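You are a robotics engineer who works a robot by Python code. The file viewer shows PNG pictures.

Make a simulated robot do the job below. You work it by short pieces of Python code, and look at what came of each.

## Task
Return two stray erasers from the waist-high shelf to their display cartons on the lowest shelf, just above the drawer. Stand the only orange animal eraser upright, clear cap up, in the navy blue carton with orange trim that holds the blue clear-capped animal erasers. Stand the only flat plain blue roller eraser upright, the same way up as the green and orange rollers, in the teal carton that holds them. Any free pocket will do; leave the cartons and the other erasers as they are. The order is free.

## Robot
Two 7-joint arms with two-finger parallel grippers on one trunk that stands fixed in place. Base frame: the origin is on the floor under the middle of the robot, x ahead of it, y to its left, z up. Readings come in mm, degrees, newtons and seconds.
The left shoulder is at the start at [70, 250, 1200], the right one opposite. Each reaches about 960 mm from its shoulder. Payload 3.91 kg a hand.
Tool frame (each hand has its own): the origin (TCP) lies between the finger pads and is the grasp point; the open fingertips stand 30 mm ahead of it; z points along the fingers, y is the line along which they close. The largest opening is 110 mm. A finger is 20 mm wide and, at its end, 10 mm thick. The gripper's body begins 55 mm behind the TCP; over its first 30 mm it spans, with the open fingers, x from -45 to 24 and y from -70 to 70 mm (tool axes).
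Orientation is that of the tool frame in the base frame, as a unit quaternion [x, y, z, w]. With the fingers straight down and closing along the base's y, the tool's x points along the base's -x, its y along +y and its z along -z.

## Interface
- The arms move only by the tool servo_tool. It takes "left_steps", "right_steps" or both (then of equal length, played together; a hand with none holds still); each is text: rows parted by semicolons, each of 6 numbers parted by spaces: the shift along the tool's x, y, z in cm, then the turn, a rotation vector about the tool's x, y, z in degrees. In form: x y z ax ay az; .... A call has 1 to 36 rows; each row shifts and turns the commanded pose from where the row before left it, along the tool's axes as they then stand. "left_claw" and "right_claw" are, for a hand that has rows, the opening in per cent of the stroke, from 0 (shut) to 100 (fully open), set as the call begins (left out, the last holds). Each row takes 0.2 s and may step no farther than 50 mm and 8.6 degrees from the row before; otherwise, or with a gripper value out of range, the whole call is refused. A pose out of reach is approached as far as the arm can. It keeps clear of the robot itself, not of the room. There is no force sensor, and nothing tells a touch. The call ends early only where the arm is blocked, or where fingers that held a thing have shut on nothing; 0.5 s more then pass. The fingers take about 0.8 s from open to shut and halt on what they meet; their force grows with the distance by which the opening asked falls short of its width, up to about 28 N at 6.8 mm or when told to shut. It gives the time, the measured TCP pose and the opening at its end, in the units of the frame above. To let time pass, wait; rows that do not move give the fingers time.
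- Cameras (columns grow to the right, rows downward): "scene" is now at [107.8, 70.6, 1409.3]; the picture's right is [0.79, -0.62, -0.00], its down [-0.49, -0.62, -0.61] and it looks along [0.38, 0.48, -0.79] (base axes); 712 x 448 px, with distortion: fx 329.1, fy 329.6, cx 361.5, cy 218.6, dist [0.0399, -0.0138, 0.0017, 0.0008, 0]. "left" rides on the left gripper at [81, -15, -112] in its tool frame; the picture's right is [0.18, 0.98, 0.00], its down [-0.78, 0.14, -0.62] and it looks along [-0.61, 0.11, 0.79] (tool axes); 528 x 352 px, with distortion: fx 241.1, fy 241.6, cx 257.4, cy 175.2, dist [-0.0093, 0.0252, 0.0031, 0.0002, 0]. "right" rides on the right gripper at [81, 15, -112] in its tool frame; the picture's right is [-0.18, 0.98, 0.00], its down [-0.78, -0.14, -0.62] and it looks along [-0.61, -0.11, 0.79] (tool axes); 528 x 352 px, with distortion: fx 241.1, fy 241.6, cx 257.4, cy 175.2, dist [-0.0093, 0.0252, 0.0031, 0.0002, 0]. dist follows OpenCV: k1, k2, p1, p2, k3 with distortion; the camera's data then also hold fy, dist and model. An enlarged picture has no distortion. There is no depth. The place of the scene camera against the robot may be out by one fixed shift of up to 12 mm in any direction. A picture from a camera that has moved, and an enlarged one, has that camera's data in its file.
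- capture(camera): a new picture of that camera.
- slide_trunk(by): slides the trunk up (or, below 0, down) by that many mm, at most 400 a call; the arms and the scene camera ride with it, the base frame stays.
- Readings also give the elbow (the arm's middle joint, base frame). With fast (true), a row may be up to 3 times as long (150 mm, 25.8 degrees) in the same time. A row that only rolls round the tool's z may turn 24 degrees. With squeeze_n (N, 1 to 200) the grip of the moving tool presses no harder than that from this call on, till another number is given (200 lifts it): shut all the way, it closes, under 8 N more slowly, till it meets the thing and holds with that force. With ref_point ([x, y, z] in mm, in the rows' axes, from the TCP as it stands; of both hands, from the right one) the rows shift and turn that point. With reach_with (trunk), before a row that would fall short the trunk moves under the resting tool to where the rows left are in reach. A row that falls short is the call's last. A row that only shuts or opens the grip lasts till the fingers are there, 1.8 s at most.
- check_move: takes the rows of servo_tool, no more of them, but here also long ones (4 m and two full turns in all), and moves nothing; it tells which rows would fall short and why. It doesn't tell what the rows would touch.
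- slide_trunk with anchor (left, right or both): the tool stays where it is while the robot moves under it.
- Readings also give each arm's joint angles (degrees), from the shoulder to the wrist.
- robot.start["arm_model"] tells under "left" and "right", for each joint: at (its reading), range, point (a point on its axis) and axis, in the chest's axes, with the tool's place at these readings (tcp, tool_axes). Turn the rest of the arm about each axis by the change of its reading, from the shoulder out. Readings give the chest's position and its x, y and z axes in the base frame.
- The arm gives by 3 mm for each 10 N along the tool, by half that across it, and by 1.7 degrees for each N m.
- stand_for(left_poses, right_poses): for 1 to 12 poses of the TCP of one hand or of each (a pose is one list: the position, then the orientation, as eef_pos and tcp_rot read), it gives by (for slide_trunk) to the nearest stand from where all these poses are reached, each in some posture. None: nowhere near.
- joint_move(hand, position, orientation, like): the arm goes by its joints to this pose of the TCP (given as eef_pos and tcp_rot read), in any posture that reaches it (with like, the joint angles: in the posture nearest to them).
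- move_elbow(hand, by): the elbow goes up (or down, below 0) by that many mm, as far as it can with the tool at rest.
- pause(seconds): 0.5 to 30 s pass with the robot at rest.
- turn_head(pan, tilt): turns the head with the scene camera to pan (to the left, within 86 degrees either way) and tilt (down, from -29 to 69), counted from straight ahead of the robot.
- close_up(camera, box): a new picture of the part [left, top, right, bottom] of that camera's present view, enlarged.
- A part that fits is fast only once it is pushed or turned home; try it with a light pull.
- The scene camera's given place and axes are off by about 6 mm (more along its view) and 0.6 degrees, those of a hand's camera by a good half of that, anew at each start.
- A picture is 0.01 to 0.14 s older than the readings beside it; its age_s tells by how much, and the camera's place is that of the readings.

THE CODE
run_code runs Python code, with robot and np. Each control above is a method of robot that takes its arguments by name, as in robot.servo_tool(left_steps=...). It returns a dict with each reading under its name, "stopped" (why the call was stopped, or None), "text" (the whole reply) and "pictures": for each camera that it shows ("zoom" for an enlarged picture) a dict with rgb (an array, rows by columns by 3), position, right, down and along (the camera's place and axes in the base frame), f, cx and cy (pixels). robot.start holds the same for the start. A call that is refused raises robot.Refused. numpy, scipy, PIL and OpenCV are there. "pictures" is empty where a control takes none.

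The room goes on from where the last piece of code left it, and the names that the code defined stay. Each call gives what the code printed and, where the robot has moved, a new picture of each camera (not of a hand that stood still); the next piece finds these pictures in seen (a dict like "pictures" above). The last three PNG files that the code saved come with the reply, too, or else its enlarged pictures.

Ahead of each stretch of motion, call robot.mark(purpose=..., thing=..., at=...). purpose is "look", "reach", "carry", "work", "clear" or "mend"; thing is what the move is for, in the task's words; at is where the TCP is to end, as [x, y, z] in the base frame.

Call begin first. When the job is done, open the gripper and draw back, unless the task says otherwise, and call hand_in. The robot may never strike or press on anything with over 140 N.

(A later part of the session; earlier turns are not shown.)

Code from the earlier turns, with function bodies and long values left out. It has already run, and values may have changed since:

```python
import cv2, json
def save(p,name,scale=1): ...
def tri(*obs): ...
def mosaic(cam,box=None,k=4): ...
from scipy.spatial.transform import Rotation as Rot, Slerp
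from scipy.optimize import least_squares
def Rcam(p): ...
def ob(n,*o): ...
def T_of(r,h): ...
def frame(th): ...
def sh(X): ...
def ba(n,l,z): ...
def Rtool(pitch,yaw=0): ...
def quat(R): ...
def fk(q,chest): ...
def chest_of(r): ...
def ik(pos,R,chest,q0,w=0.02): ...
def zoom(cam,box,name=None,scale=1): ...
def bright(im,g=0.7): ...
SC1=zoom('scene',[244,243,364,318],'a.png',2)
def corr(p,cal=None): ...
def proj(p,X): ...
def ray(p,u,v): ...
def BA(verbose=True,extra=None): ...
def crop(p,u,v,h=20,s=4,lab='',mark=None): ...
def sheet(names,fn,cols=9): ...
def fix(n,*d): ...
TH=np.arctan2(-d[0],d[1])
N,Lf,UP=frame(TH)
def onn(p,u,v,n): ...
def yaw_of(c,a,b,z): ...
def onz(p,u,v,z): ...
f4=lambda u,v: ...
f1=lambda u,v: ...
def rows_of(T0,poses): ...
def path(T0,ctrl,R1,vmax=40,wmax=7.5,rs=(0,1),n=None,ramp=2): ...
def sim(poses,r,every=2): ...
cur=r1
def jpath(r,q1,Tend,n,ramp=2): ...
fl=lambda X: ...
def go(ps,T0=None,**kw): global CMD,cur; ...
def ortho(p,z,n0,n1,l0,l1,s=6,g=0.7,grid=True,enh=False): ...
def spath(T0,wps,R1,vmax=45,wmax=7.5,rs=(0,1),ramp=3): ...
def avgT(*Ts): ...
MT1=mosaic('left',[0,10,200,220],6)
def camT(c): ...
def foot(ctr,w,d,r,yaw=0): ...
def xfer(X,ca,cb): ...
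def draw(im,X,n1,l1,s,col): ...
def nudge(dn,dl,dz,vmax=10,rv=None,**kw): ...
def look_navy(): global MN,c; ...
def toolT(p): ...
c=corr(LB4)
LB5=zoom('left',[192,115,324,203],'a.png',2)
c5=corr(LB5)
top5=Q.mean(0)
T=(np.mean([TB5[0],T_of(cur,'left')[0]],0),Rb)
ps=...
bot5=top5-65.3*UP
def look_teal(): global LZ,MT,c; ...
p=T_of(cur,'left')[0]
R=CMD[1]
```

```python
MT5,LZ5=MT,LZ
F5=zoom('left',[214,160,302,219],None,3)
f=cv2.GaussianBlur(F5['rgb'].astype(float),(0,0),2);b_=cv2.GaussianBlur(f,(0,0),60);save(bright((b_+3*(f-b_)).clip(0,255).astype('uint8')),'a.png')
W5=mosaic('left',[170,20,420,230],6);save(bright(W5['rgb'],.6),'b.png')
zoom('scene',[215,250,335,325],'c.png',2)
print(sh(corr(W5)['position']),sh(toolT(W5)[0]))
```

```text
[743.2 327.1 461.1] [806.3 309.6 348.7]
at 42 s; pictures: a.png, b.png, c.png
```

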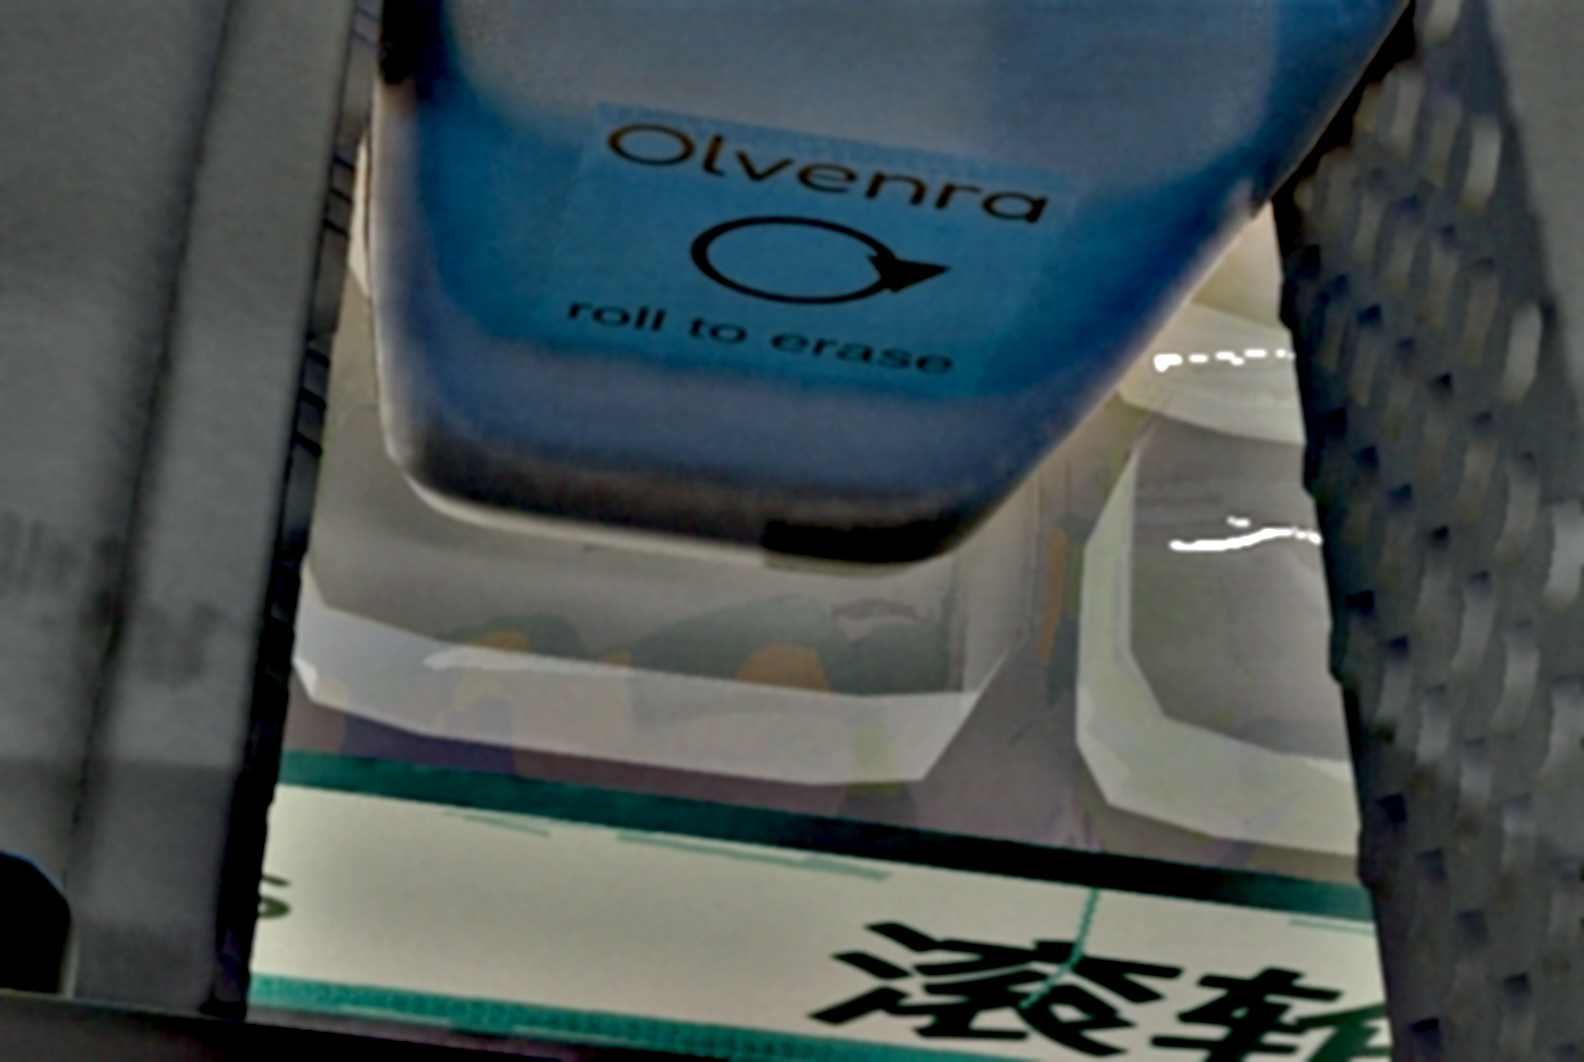

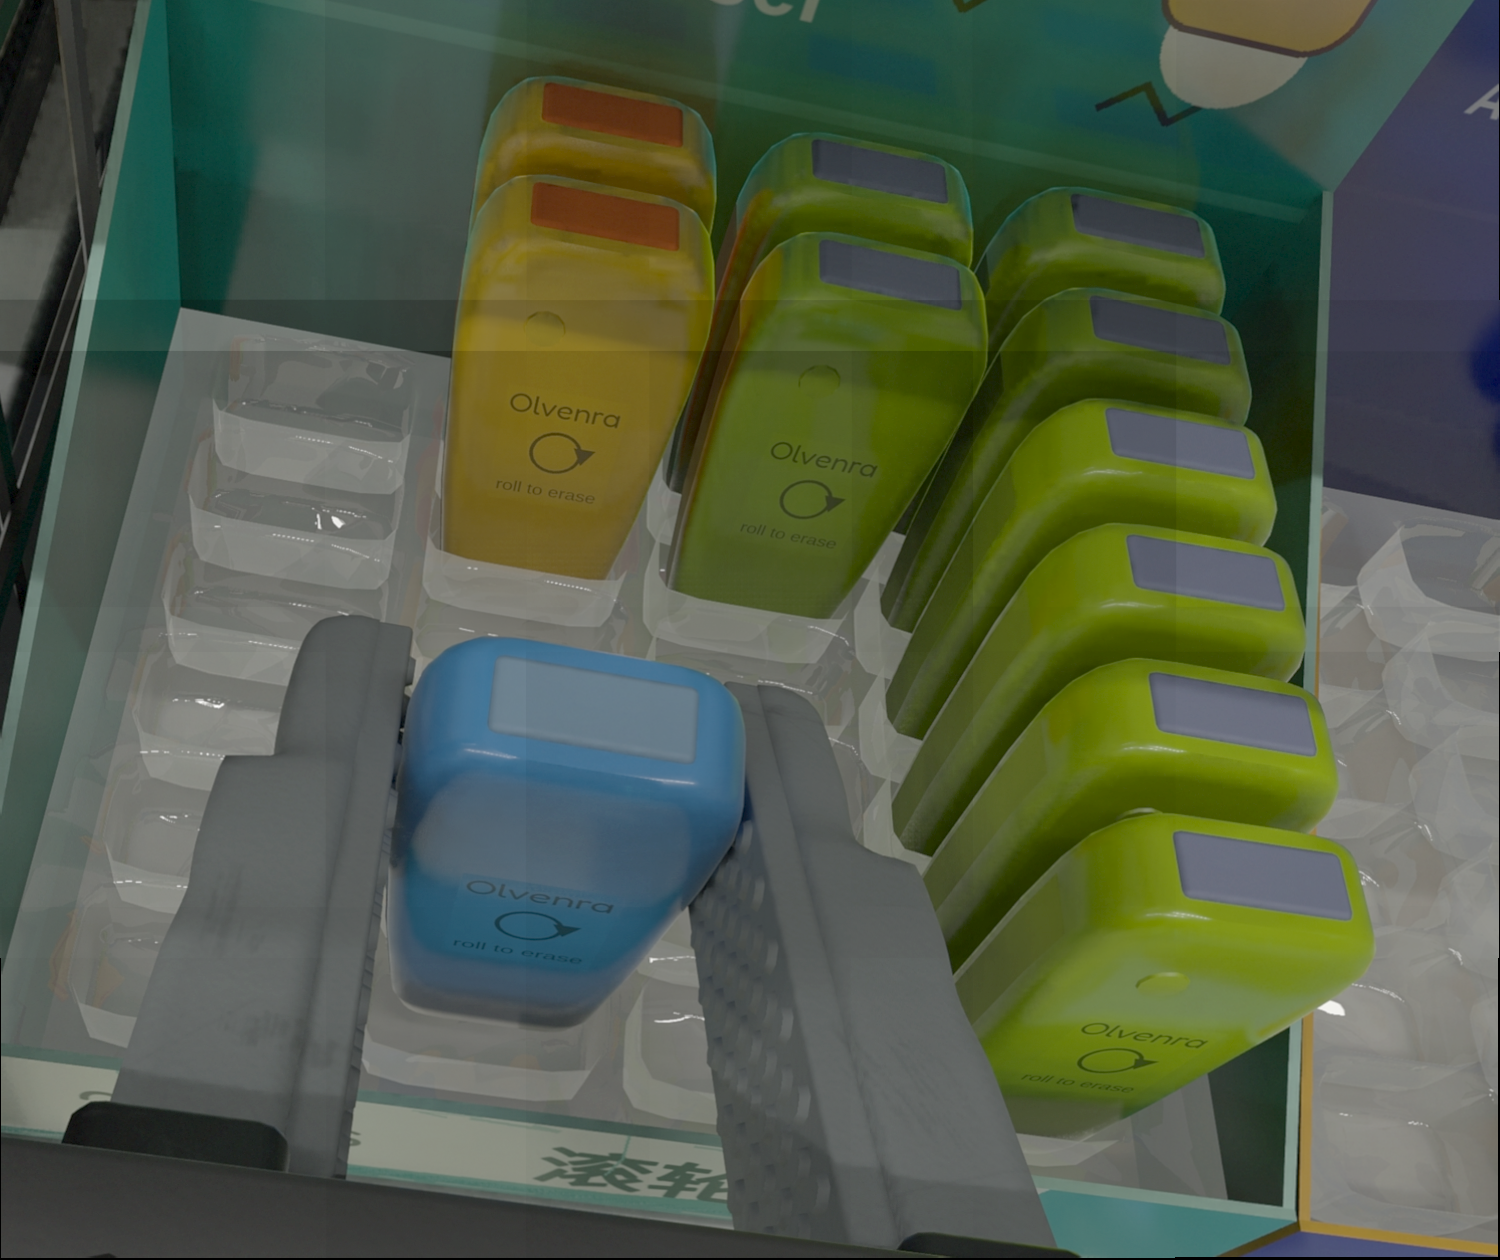

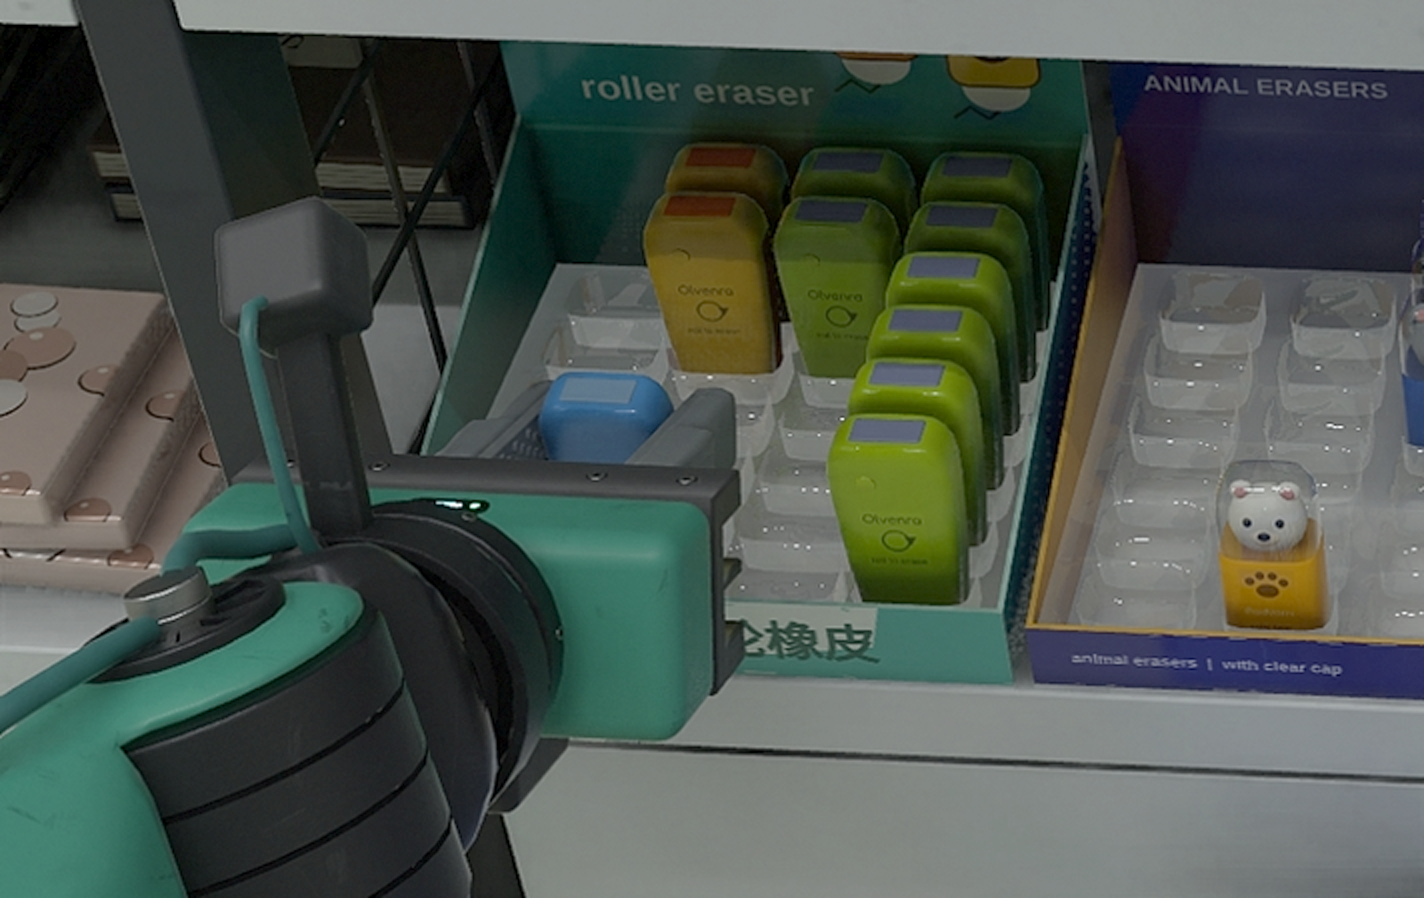

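```python
SC5=zoom('scene',[215,250,335,325],None,2);cs=corr(SC5);cw=corr(W5)
for k,a,b_ in [('blue',(597,390),(594,709)),('g1',(886,431),(1262,875)),('g2',(906,374),(1233,714)),('g3',(925,319),(1206,573)),('g4',(943,266),(1181,443)),('o5',(698,205),(605,216)),('ologo',(711,311),(554,453)),('glogo',(897,540),(1109,1060))]:
    X,e=tri((cs,*a),(cw,*b_));print(k,sh(X),e)
LAB=np.array([(3.62,8.65,0),(3.62,-8.65,0),(-3.62,-8.65,0),(-3.62,8.65,0)])
nb,lb,_=frame(TH+np.radians(9.8));Mb=np.stack([nb,lb,UP],1)
# model from the picture on the shelf
cm=corr(LB5);mp=[(470,163,865.5),(722,203,865.5),(718,292,865.5),(461,251,865.5),(513,514,835.1),(465,655,801)]
MOD=np.array([(onz(cm,*m)-top5)@Mb for m in mp]);print(MOD.round(1))
def pnp(c,uv,x0,extra=None):
    B=np.stack([N,Lf,UP],1)
    def f(x):
        X=(x[:3]+MOD@Rot.from_rotvec(np.radians(x[3:])).as_matrix().T)@B.T
        r=(proj(c,X)-np.array(uv));r[5,0]*=.3
        return np.r_[r.ravel(),extra(x) if extra else []]
    o=least_squares(f,x0);x=o.x;print('top',x[:3].round(1),'rot',x[3:].round(1),'foot',(x[:3]+Rot.from_rotvec(np.radians(x[3:])).apply([0,0,-65.3])).round(1),'res',np.abs(o.fun).max().round(1));return x
uv5=[(485,118),(754,161),(749,260),(475,216),(529,477),(480,603)]
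x=pnp(corr(LZ5),uv5,[820,310,365,0,0,0])
rowsI=[np.hstack([ortho(p,z,875,915,285,365,s=6,enh=3) for p in(MT1,W5,SC1)]) for z in(300,299,298,297)]
save(np.vstack(rowsI),'a.png')
```

```text
blue [816.7 310.3 364.2] [0.1, 0.1]
g1 [819.  241.  351.7] [0.2, 0.2]
g2 [838.3 240.9 351.9] [0.1, 0.1]
g3 [857.7 240.8 351.9] [0.0, 0.0]
g4 [877.2 240.8 352. ] [0.1, 0.1]
o5 [896.2 310.4 352.6] [0.0, 0.0]
ologo [890.1 310.3 321. ] [0.3, 0.3]
glogo [812.  240.7 321. ] [0.0, 0.0]
[[  3.5   8.7   0. ]
 [  3.6  -8.7   0. ]
 [ -3.6  -8.6   0. ]
 [ -3.5   8.6   0. ]
 [ -6.9   0.  -30.4]
 [ -5.5  -0.7 -64.5]]
top [815.7 310.4 365.6] rot [-0.1 -4.8  0. ] foot [821.2 310.3 300.5] res 1.5
at 42 s; pictures: a.png
```

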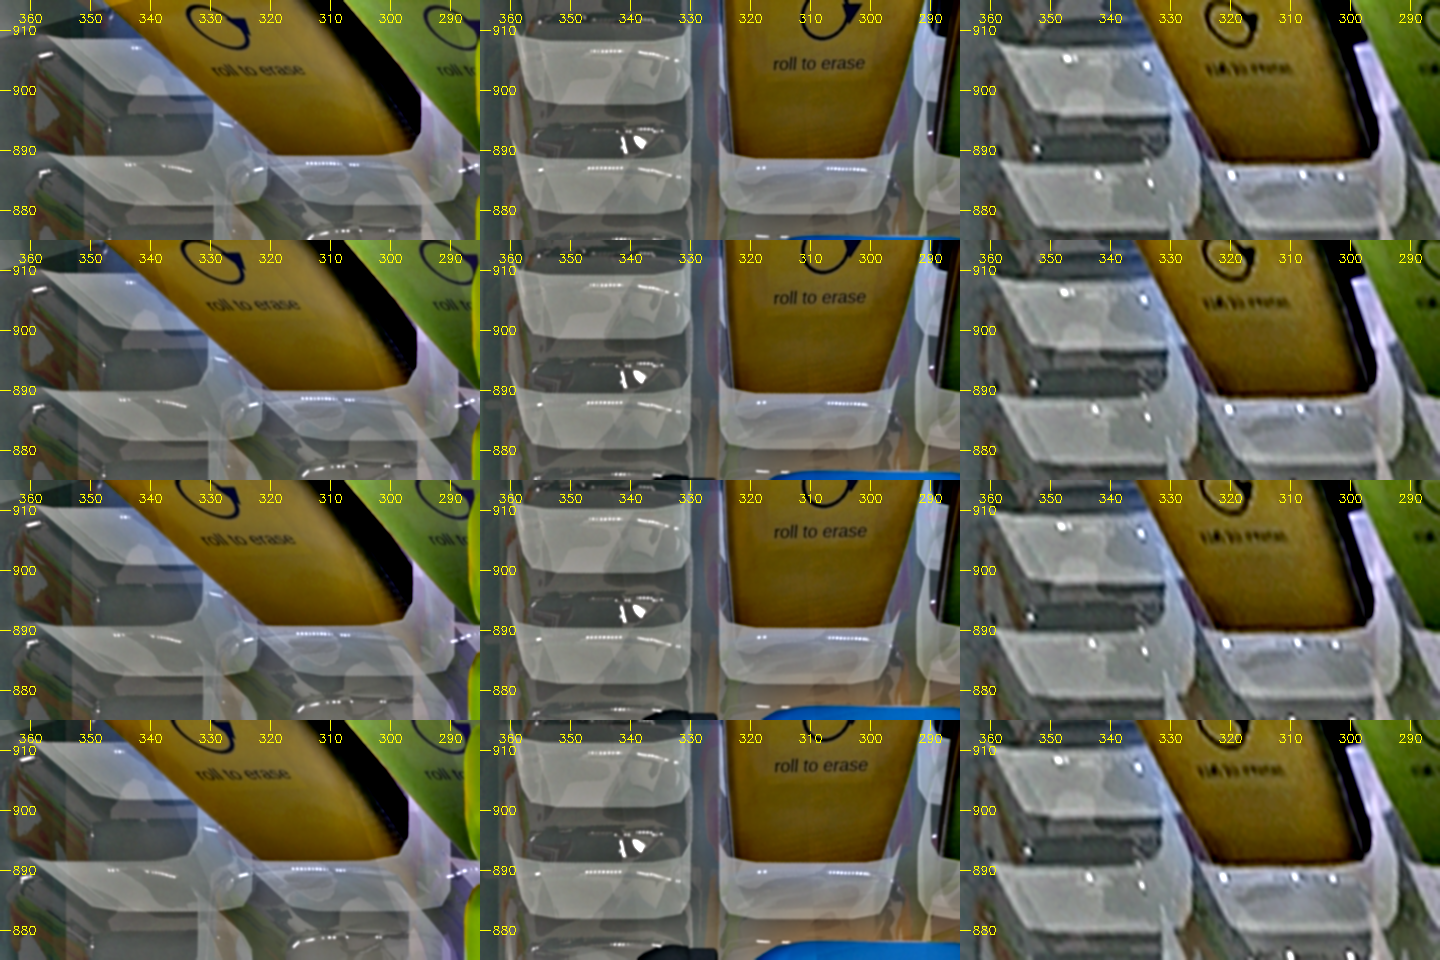

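```python
robot.mark(purpose='mend',thing='blue roller eraser',at=fl(ba(808,310,335)))
p=T_of(cur,'left')[0];R=CMD[1]
rl=lambda a:Rot.from_rotvec(np.radians(a)*Lf).as_matrix()
go([(p+ba(0,0,5),R),(p+ba(0.7,0,8.5),rl(1.6)@R),(p+ba(1.6,0,10),rl(3.8)@R)],T0=(p,R))
def look2():
    global W,LZ,SC
    W=mosaic('left',[170,20,420,230],6);save(bright(W['rgb'],.6),'a.png')
    LZ=zoom('left',[192,115,324,203],'b.png',2);SC=zoom('scene',[215,250,335,325],'c.png',2)
    print(sh(corr(W)['position']),sh(toolT(W)[0]))
look2()
```

```text
stopped None t 42.7 tcp [808.3 310.  352.7] err [-0.2  1.8 -4.9] rot err [-0.03 -0.12 -0.35] open 30.6 q [-39.3, 46.2, 25.8, 89.6, -7.8, -25.2, -106.0] elbow [321.3 446.5 576.5] chest [1.6, 1.1, 798.8]
[753.6 326.2 468.2] [808.6 309.2 351.6]
at 43 s; pictures: scene, left, a.png, b.png, c.png
```

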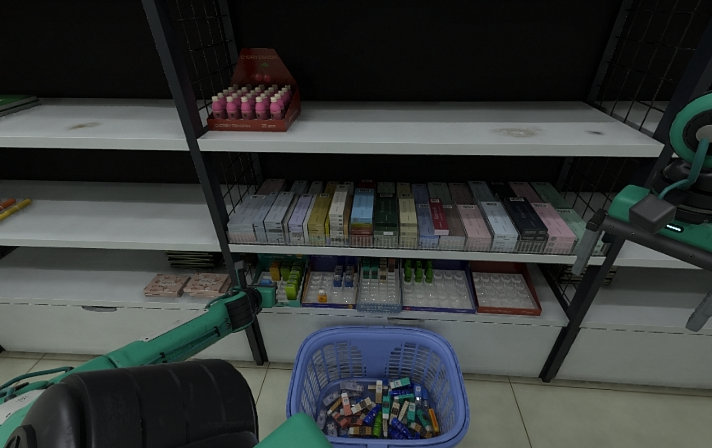

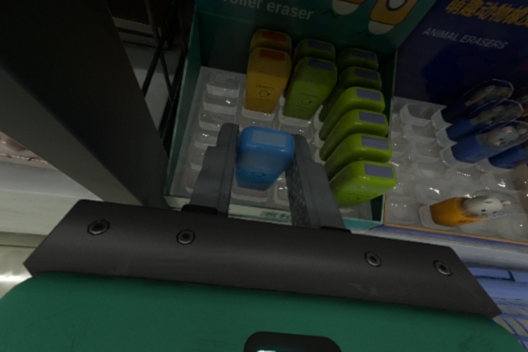

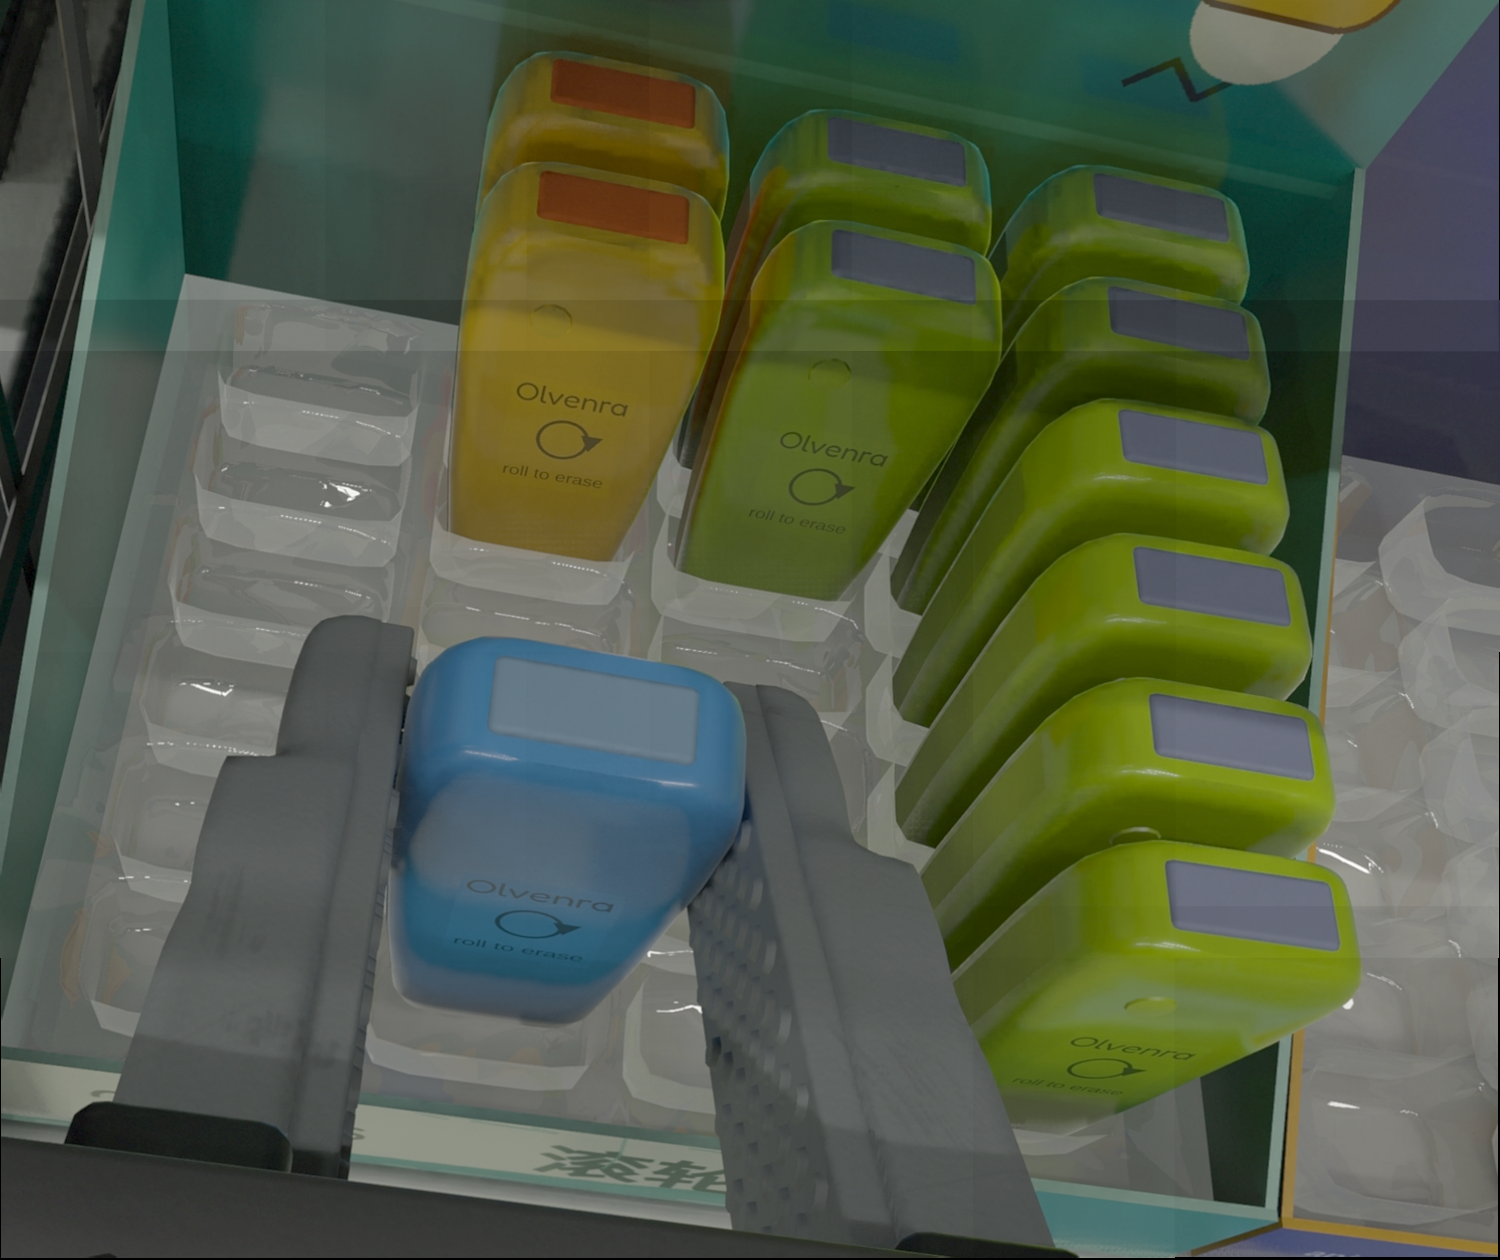

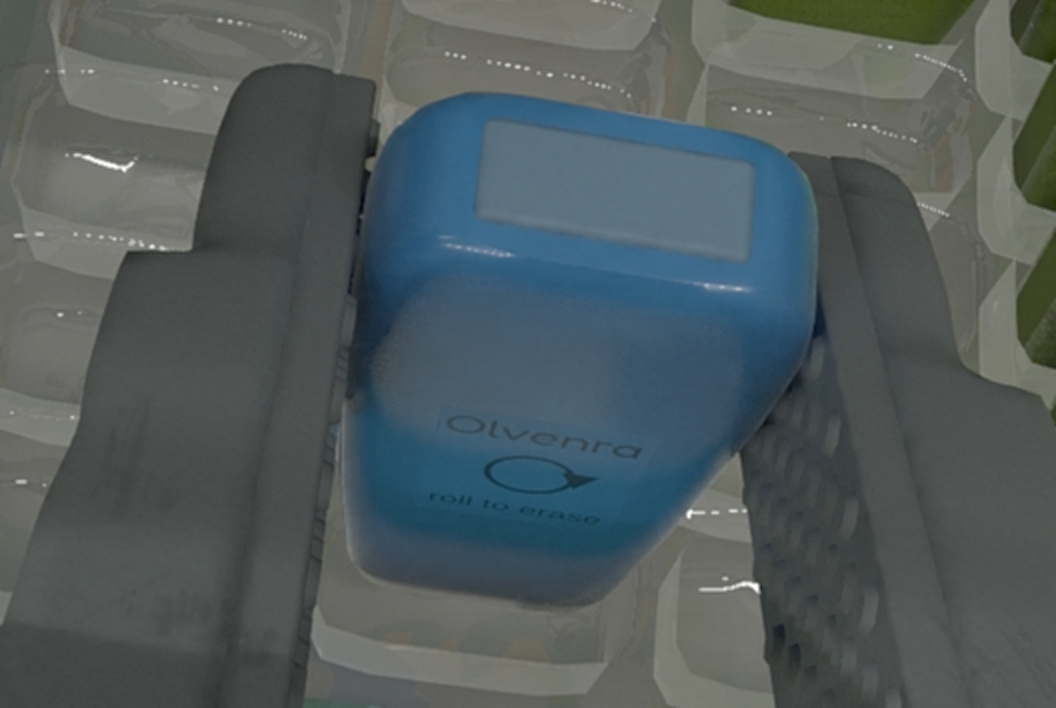

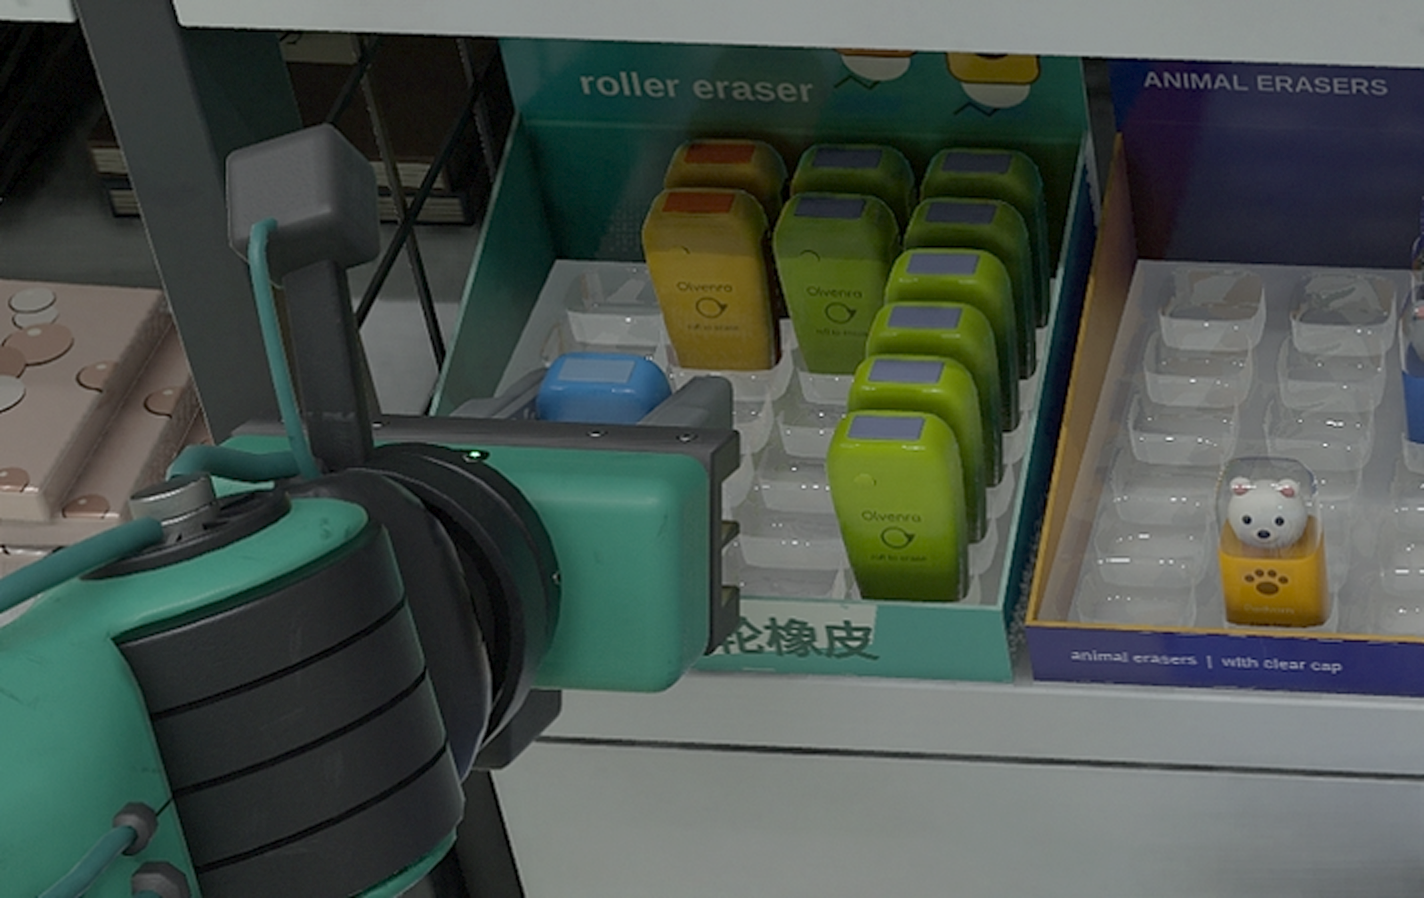

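```python
cs,cw=corr(SC),corr(W)
for k,a,b_ in [('blue',(594,371),(594,709)),('g1',(885,428),(1253,905)),('g2',(905,370),(1232,736)),('g3',(924,316),(1213,586)),('g4',(942,263),(1194,447)),('o5',(697,201),(614,207)),('ologo',(710,308),(562,440)),('glogo',(896,537),(1096,1069))]:
    X,e=tri((cs,*a),(cw,*b_));print(k,sh(X),e,[sh(onz(cw,*b_,z-(30.4 if 'logo' in k else 0))) for z in(350,351)])
x=pnp(corr(LZ),[(485,118.5),(754,161.5),(749,261),(475,217),(529,475),(480,599)],[820,310,365,0,0,0])
for z in(298,299,300,301): print(z,'rim1',sh(onz(cw,480,1054,z)),'rim5',sh(onz(cw,530,553,z)),'corners1',sh(onz(cw,372,1032,z)),sh(onz(cw,586,1065,z)),'corners5',sh(onz(cw,441,533,z)),sh(onz(cw,627,560,z)))
ft=x[:3]+Rot.from_rotvec(np.radians(x[3:])).apply([0,0,-65.3])
im=ortho(W,300,795,935,250,375,s=9,enh=3);draw(im,foot(ba(*ft),25,14,4,x[5]),935,375,9,(255,0,0));save(im,'a.png')
```

```text
blue [818.2 310.3 368.4] [0.5, 0.5] [array([830.7, 307.1, 350. ]), array([830.1, 307.3, 351. ])]
g1 [818.7 241.  352.1] [0.3, 0.3] [array([820.2, 239.3, 350. ]), array([819.6, 240. , 351. ])]
g2 [838.1 240.9 352.3] [0.1, 0.1] [array([839.9, 239.1, 350. ]), array([839.2, 239.9, 351. ])]
g3 [857.1 240.8 352.3] [0.0, 0.0] [array([859.3, 239. , 350. ]), array([858.4, 239.8, 351. ])]
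g4 [876.7 240.8 352.3] [0.0, 0.0] [array([879.1, 239.1, 350. ]), array([878.1, 239.8, 351. ])]
o5 [894.5 309.8 354. ] [0.1, 0.1] [array([899.2, 309.2, 350. ]), array([898. , 309.4, 351. ])]
ologo [888.6 309.6 322.3] [0.4, 0.4] [array([891.6, 309.3, 319.6]), array([890.7, 309.4, 320.6])]
glogo [811.9 240.8 321.1] [0.0, 0.0] [array([812.5, 239.9, 319.6]), array([812.1, 240.4, 320.6])]
top [819.1 309.9 367.7] rot [ 0.2 -1.1  0.1] foot [820.4 310.1 302.4] res 1.3
298 rim1 [811.9 309.8 298. ] rim5 [889.6 309.9 298. ] corners1 [812.9 323.4 298. ] [812.3 296.3 298. ] corners5 [890.4 323.2 298. ] [891.3 295.5 298. ]
299 rim1 [811.6 309.9 299. ] rim5 [888.8 310.  299. ] corners1 [812.6 323.4 299. ] [811.9 296.5 299. ] corners5 [889.6 323.2 299. ] [890.5 295.6 299. ]
300 rim1 [811.2 310.  300. ] rim5 [888.  310.1 300. ] corners1 [812.2 323.5 300. ] [811.6 296.6 300. ] corners5 [888.8 323.2 300. ] [889.7 295.8 300. ]
301 rim1 [810.9 310.1 301. ] rim5 [887.2 310.2 301. ] corners1 [811.9 323.5 301. ] [811.2 296.8 301. ] corners5 [888.  323.2 301. ] [888.9 296.  301. ]
at 43 s; pictures: a.png
```

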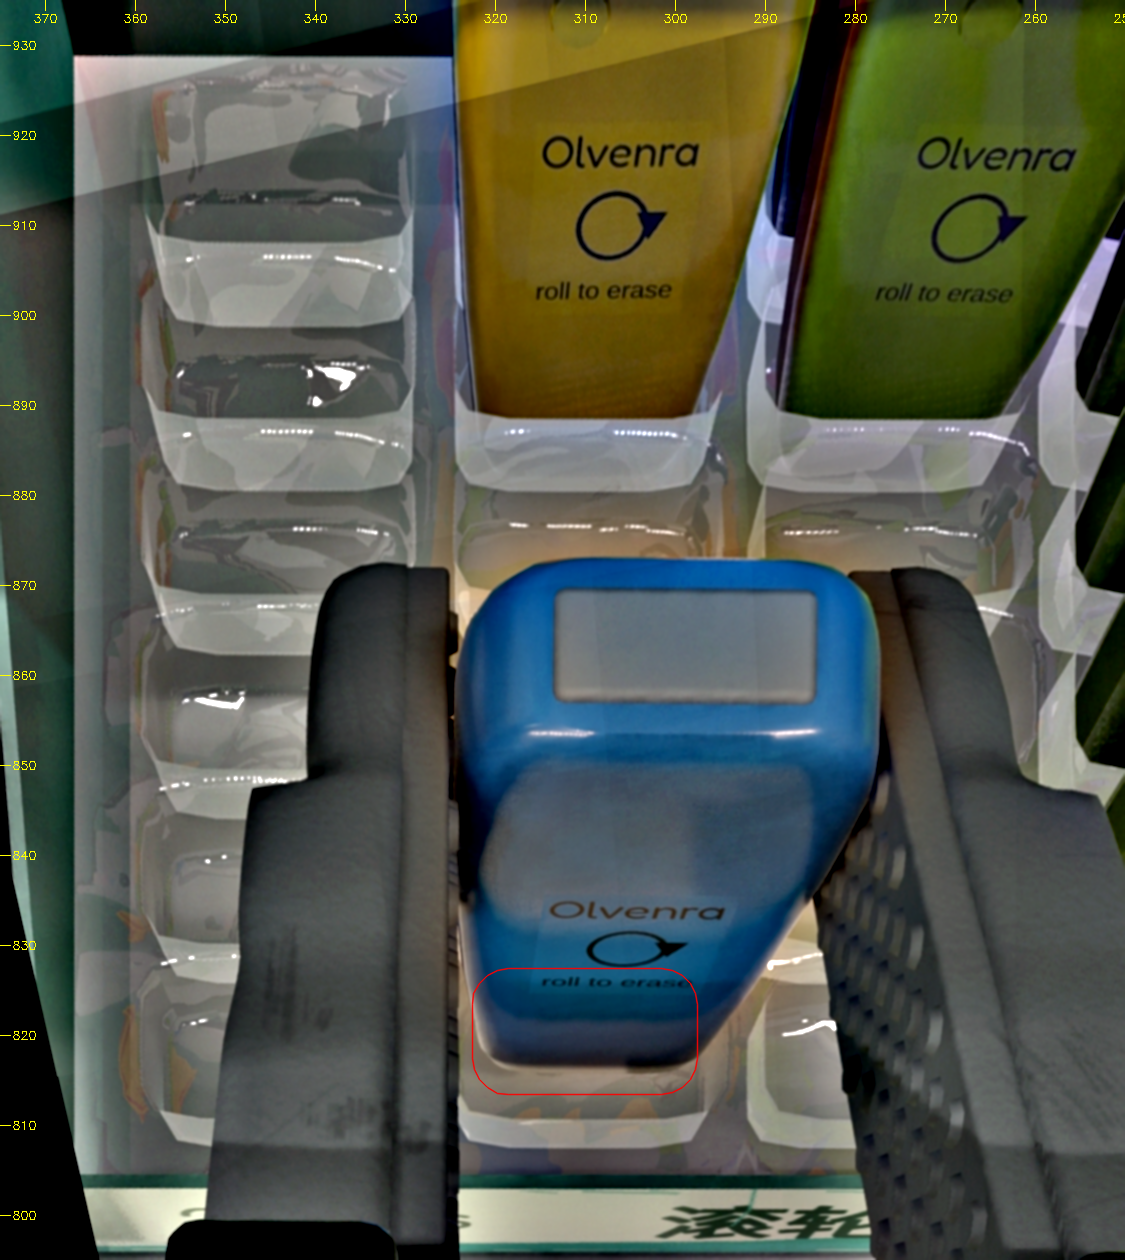

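```python
p=T_of(cur,'left')[0];R=CMD[1]
go([(p+ba(-0.8,0,-0.3),rl(1.0)@R),(p+ba(-0.8,0,-1.8),rl(1.0)@R)],T0=(p,R))
uvh=[(485,118.5),(754,161.5),(749,261),(475,217),(529,475),(480,599)]
def look3():
    global W,LZ,x,ft
    W=mosaic('left',[170,20,420,230],6);LZ=zoom('left',[192,115,324,203],'b.png',2)
    x=pnp(corr(LZ),uvh,[820,310,365,0,0,0]);ft=x[:3]+Rot.from_rotvec(np.radians(x[3:])).apply([0,0,-65.3])
    im=ortho(W,300,795,935,250,375,s=9,enh=3);draw(im,foot(ba(*ft),25,14,4,x[5]),935,375,9,(255,0,0));save(im,'a.png')
look3()
```

```text
stopped None t 43.5 tcp [807.1 309.8 350.8] err [-0.4 -0.2 -0.1] rot err [-0.09  0.07 -0.39] open 30.6 q [-39.9, 47.3, 25.3, 89.7, -6.3, -25.7, -105.8] elbow [325.6 452.5 586.5] chest [1.6, 1.1, 798.9]
top [819.7 309.8 365.7] rot [0.  0.  0.2] foot [819.6 309.9 300.4] res 1.3
at 43 s; pictures: scene, b.png, a.png
```

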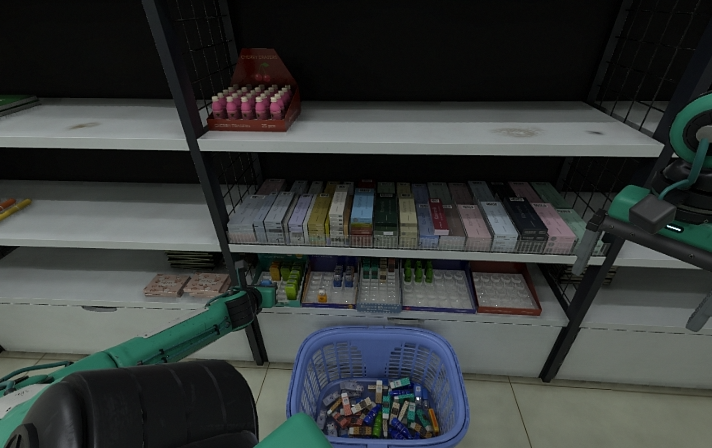

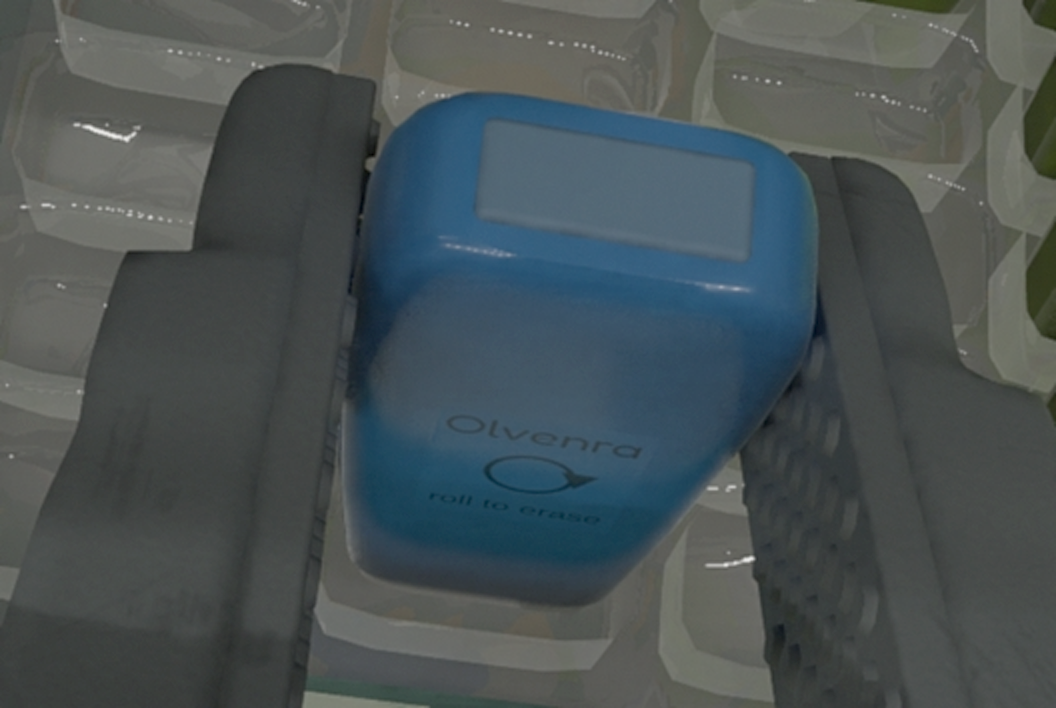

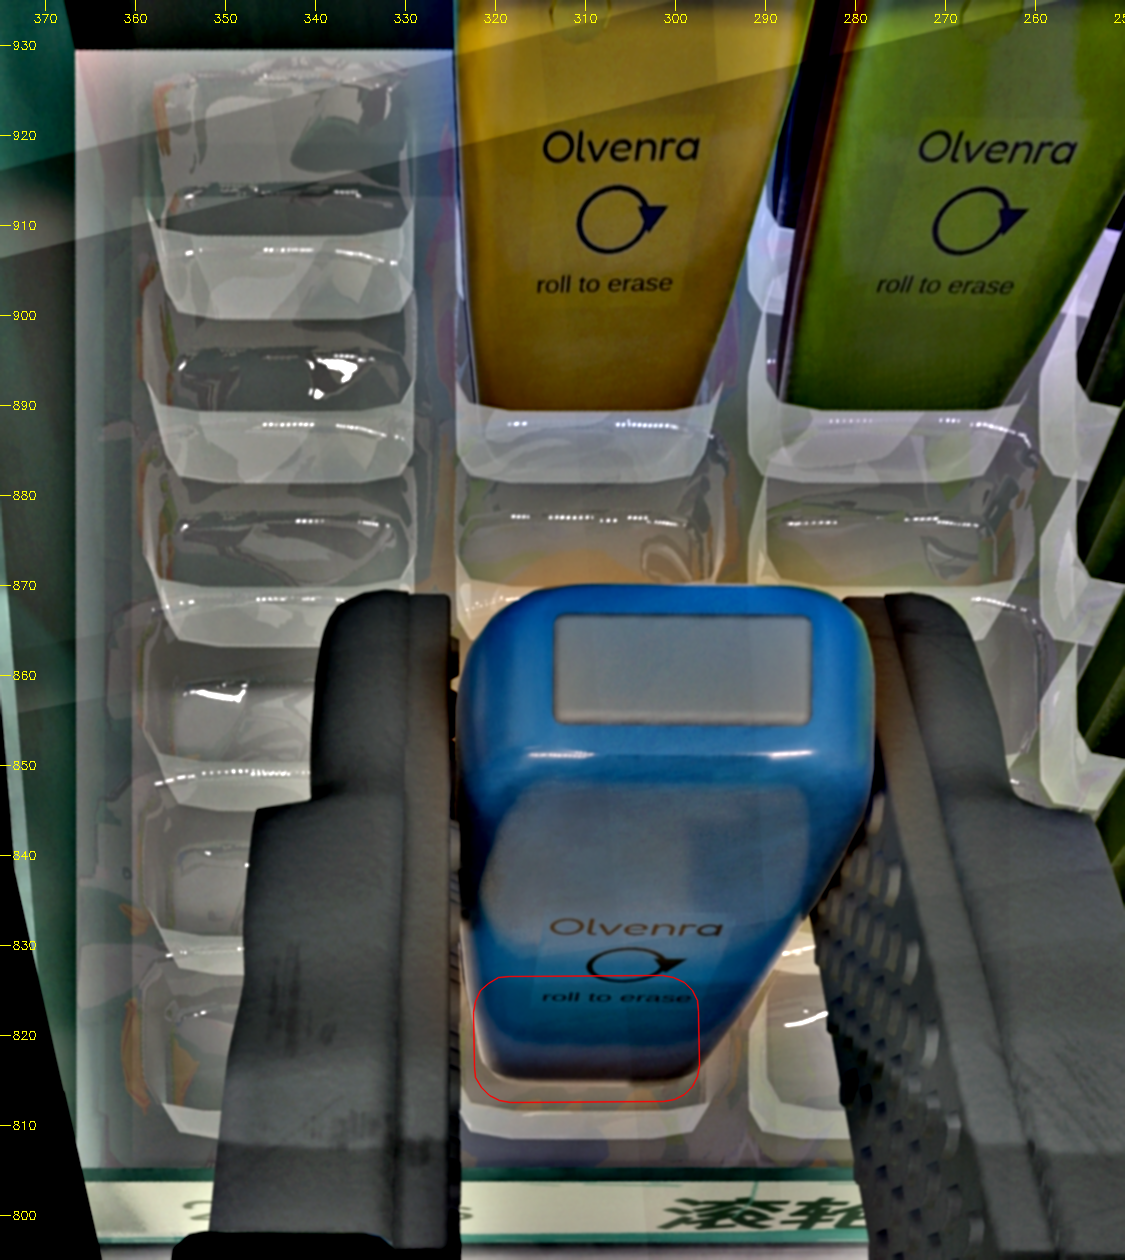

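```python
p=T_of(cur,'left')[0];R=CMD[1]
go([(p+ba(0,0,-2),R),(p+ba(0,0,-5),R)],T0=(p,R))
look3()
```

```text
stopped None t 44.1 tcp [808.  310.7 346.2] err [0.9 0.9 0.4] rot err [ 0.02 -0.03 -0.16] open 30.6 q [-39.3, 47.0, 24.9, 88.9, -6.8, -25.2, -105.8] elbow [326.4 444.9 581. ] chest [1.6, 1.1, 798.9]
top [819.4 312.1 360.4] rot [0.  0.  0.2] foot [819.4 312.2 295.1] res 1.3
at 44 s; pictures: scene, left, b.png, a.png
```

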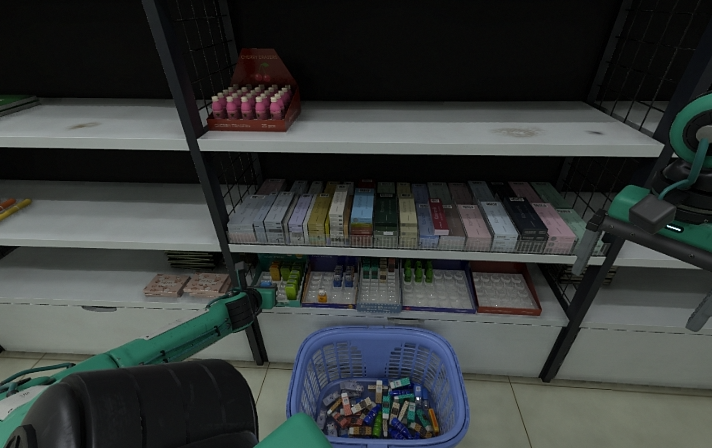

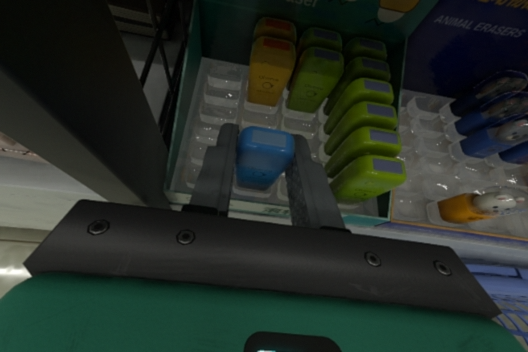

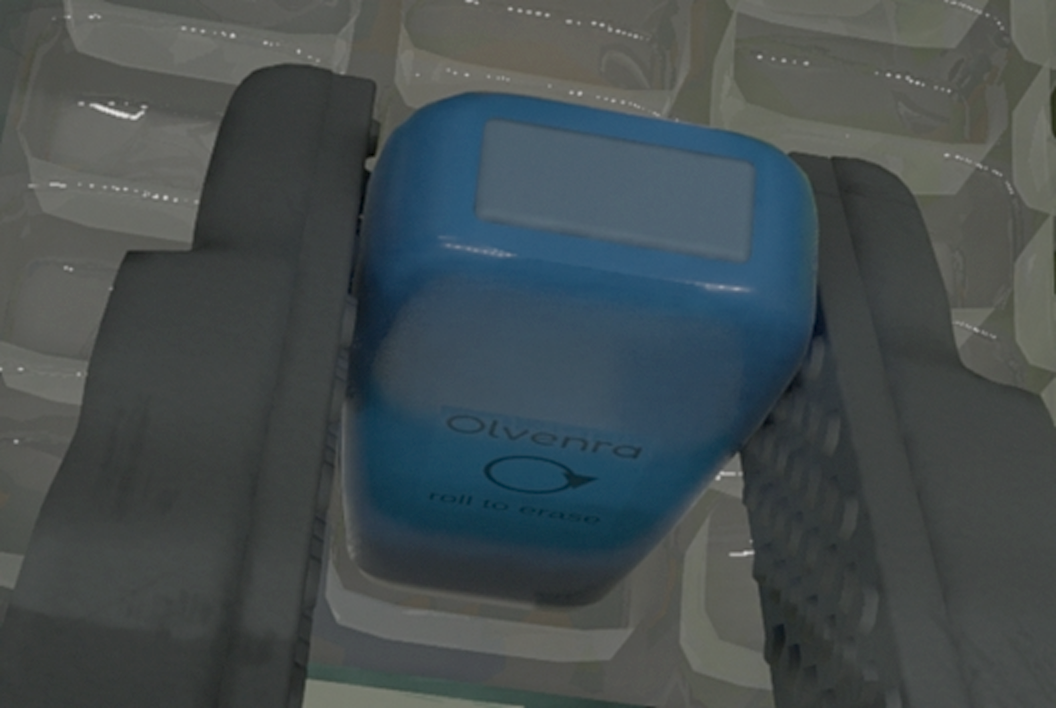

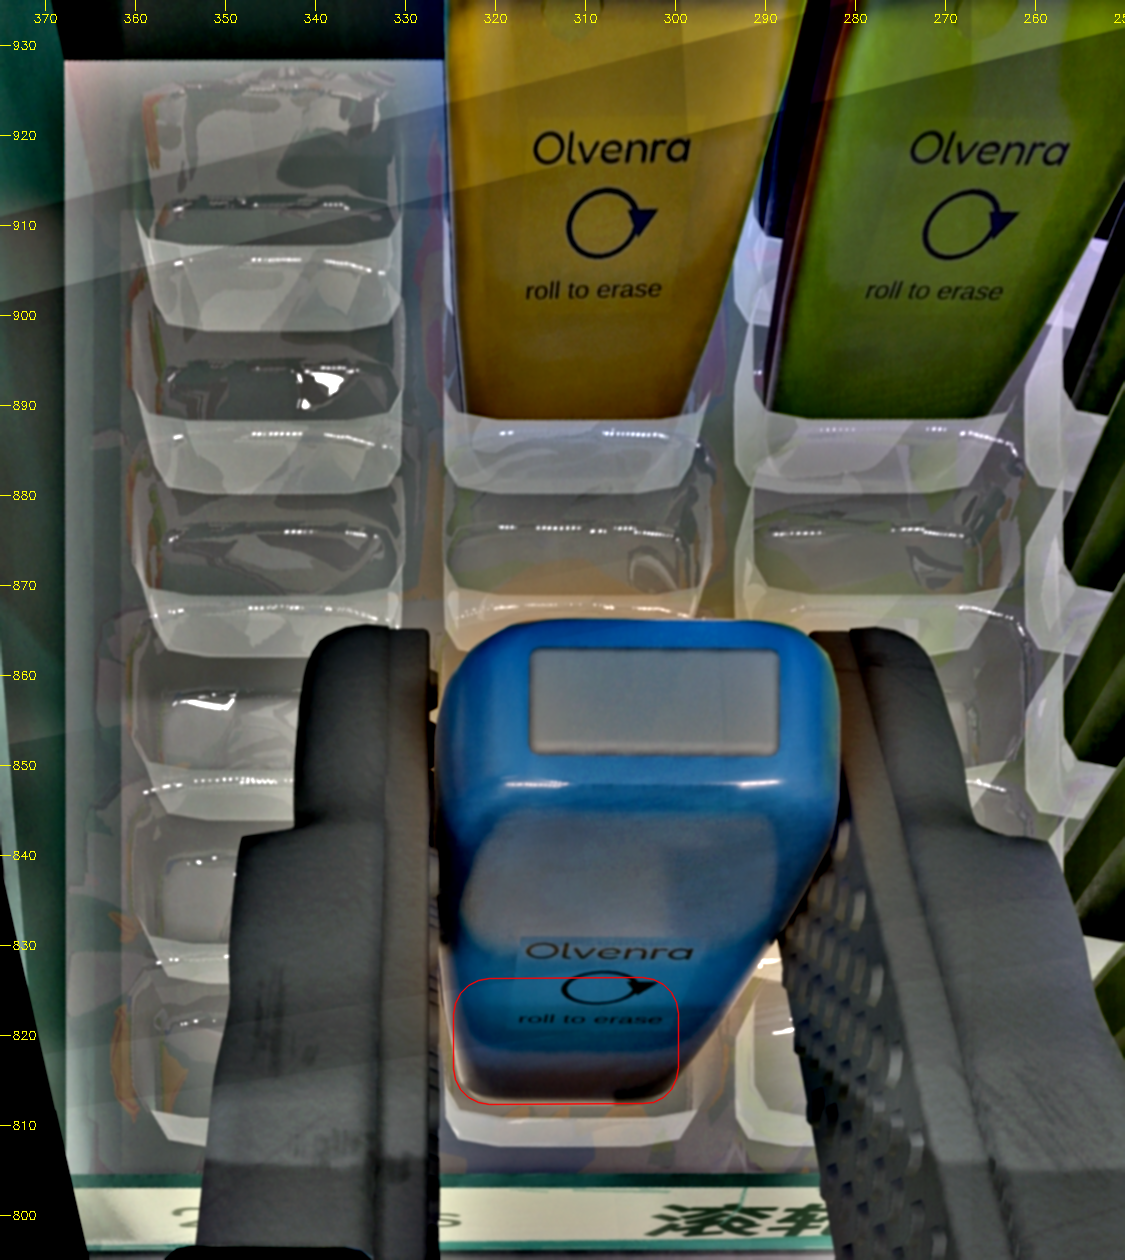

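```python
robot.mark(purpose='carry',thing='blue roller eraser',at=fl(ba(807.5,310,336)))
p=T_of(cur,'left')[0];R=CMD[1]
go([(p+ba(-0.3,-0.5,-3),R),(p+ba(-0.4,-0.7,-7),R),(p+ba(-0.4,-0.8,-10),R)],T0=(p,R))
look2()
```

```text
stopped None t 44.9 tcp [807.2 309.  336.3] err [-0.4 -1.   0.1] rot err [-0.06 -0.11 -0.32] open 30.6 q [-38.0, 46.0, 24.2, 87.9, -8.2, -24.5, -105.8] elbow [324.1 441.9 577.1] chest [1.5, 0.9, 799.0]
[755.3 326.4 453.2] [808.2 309.1 335.6]
at 45 s; pictures: scene, left, a.png, b.png, c.png
```

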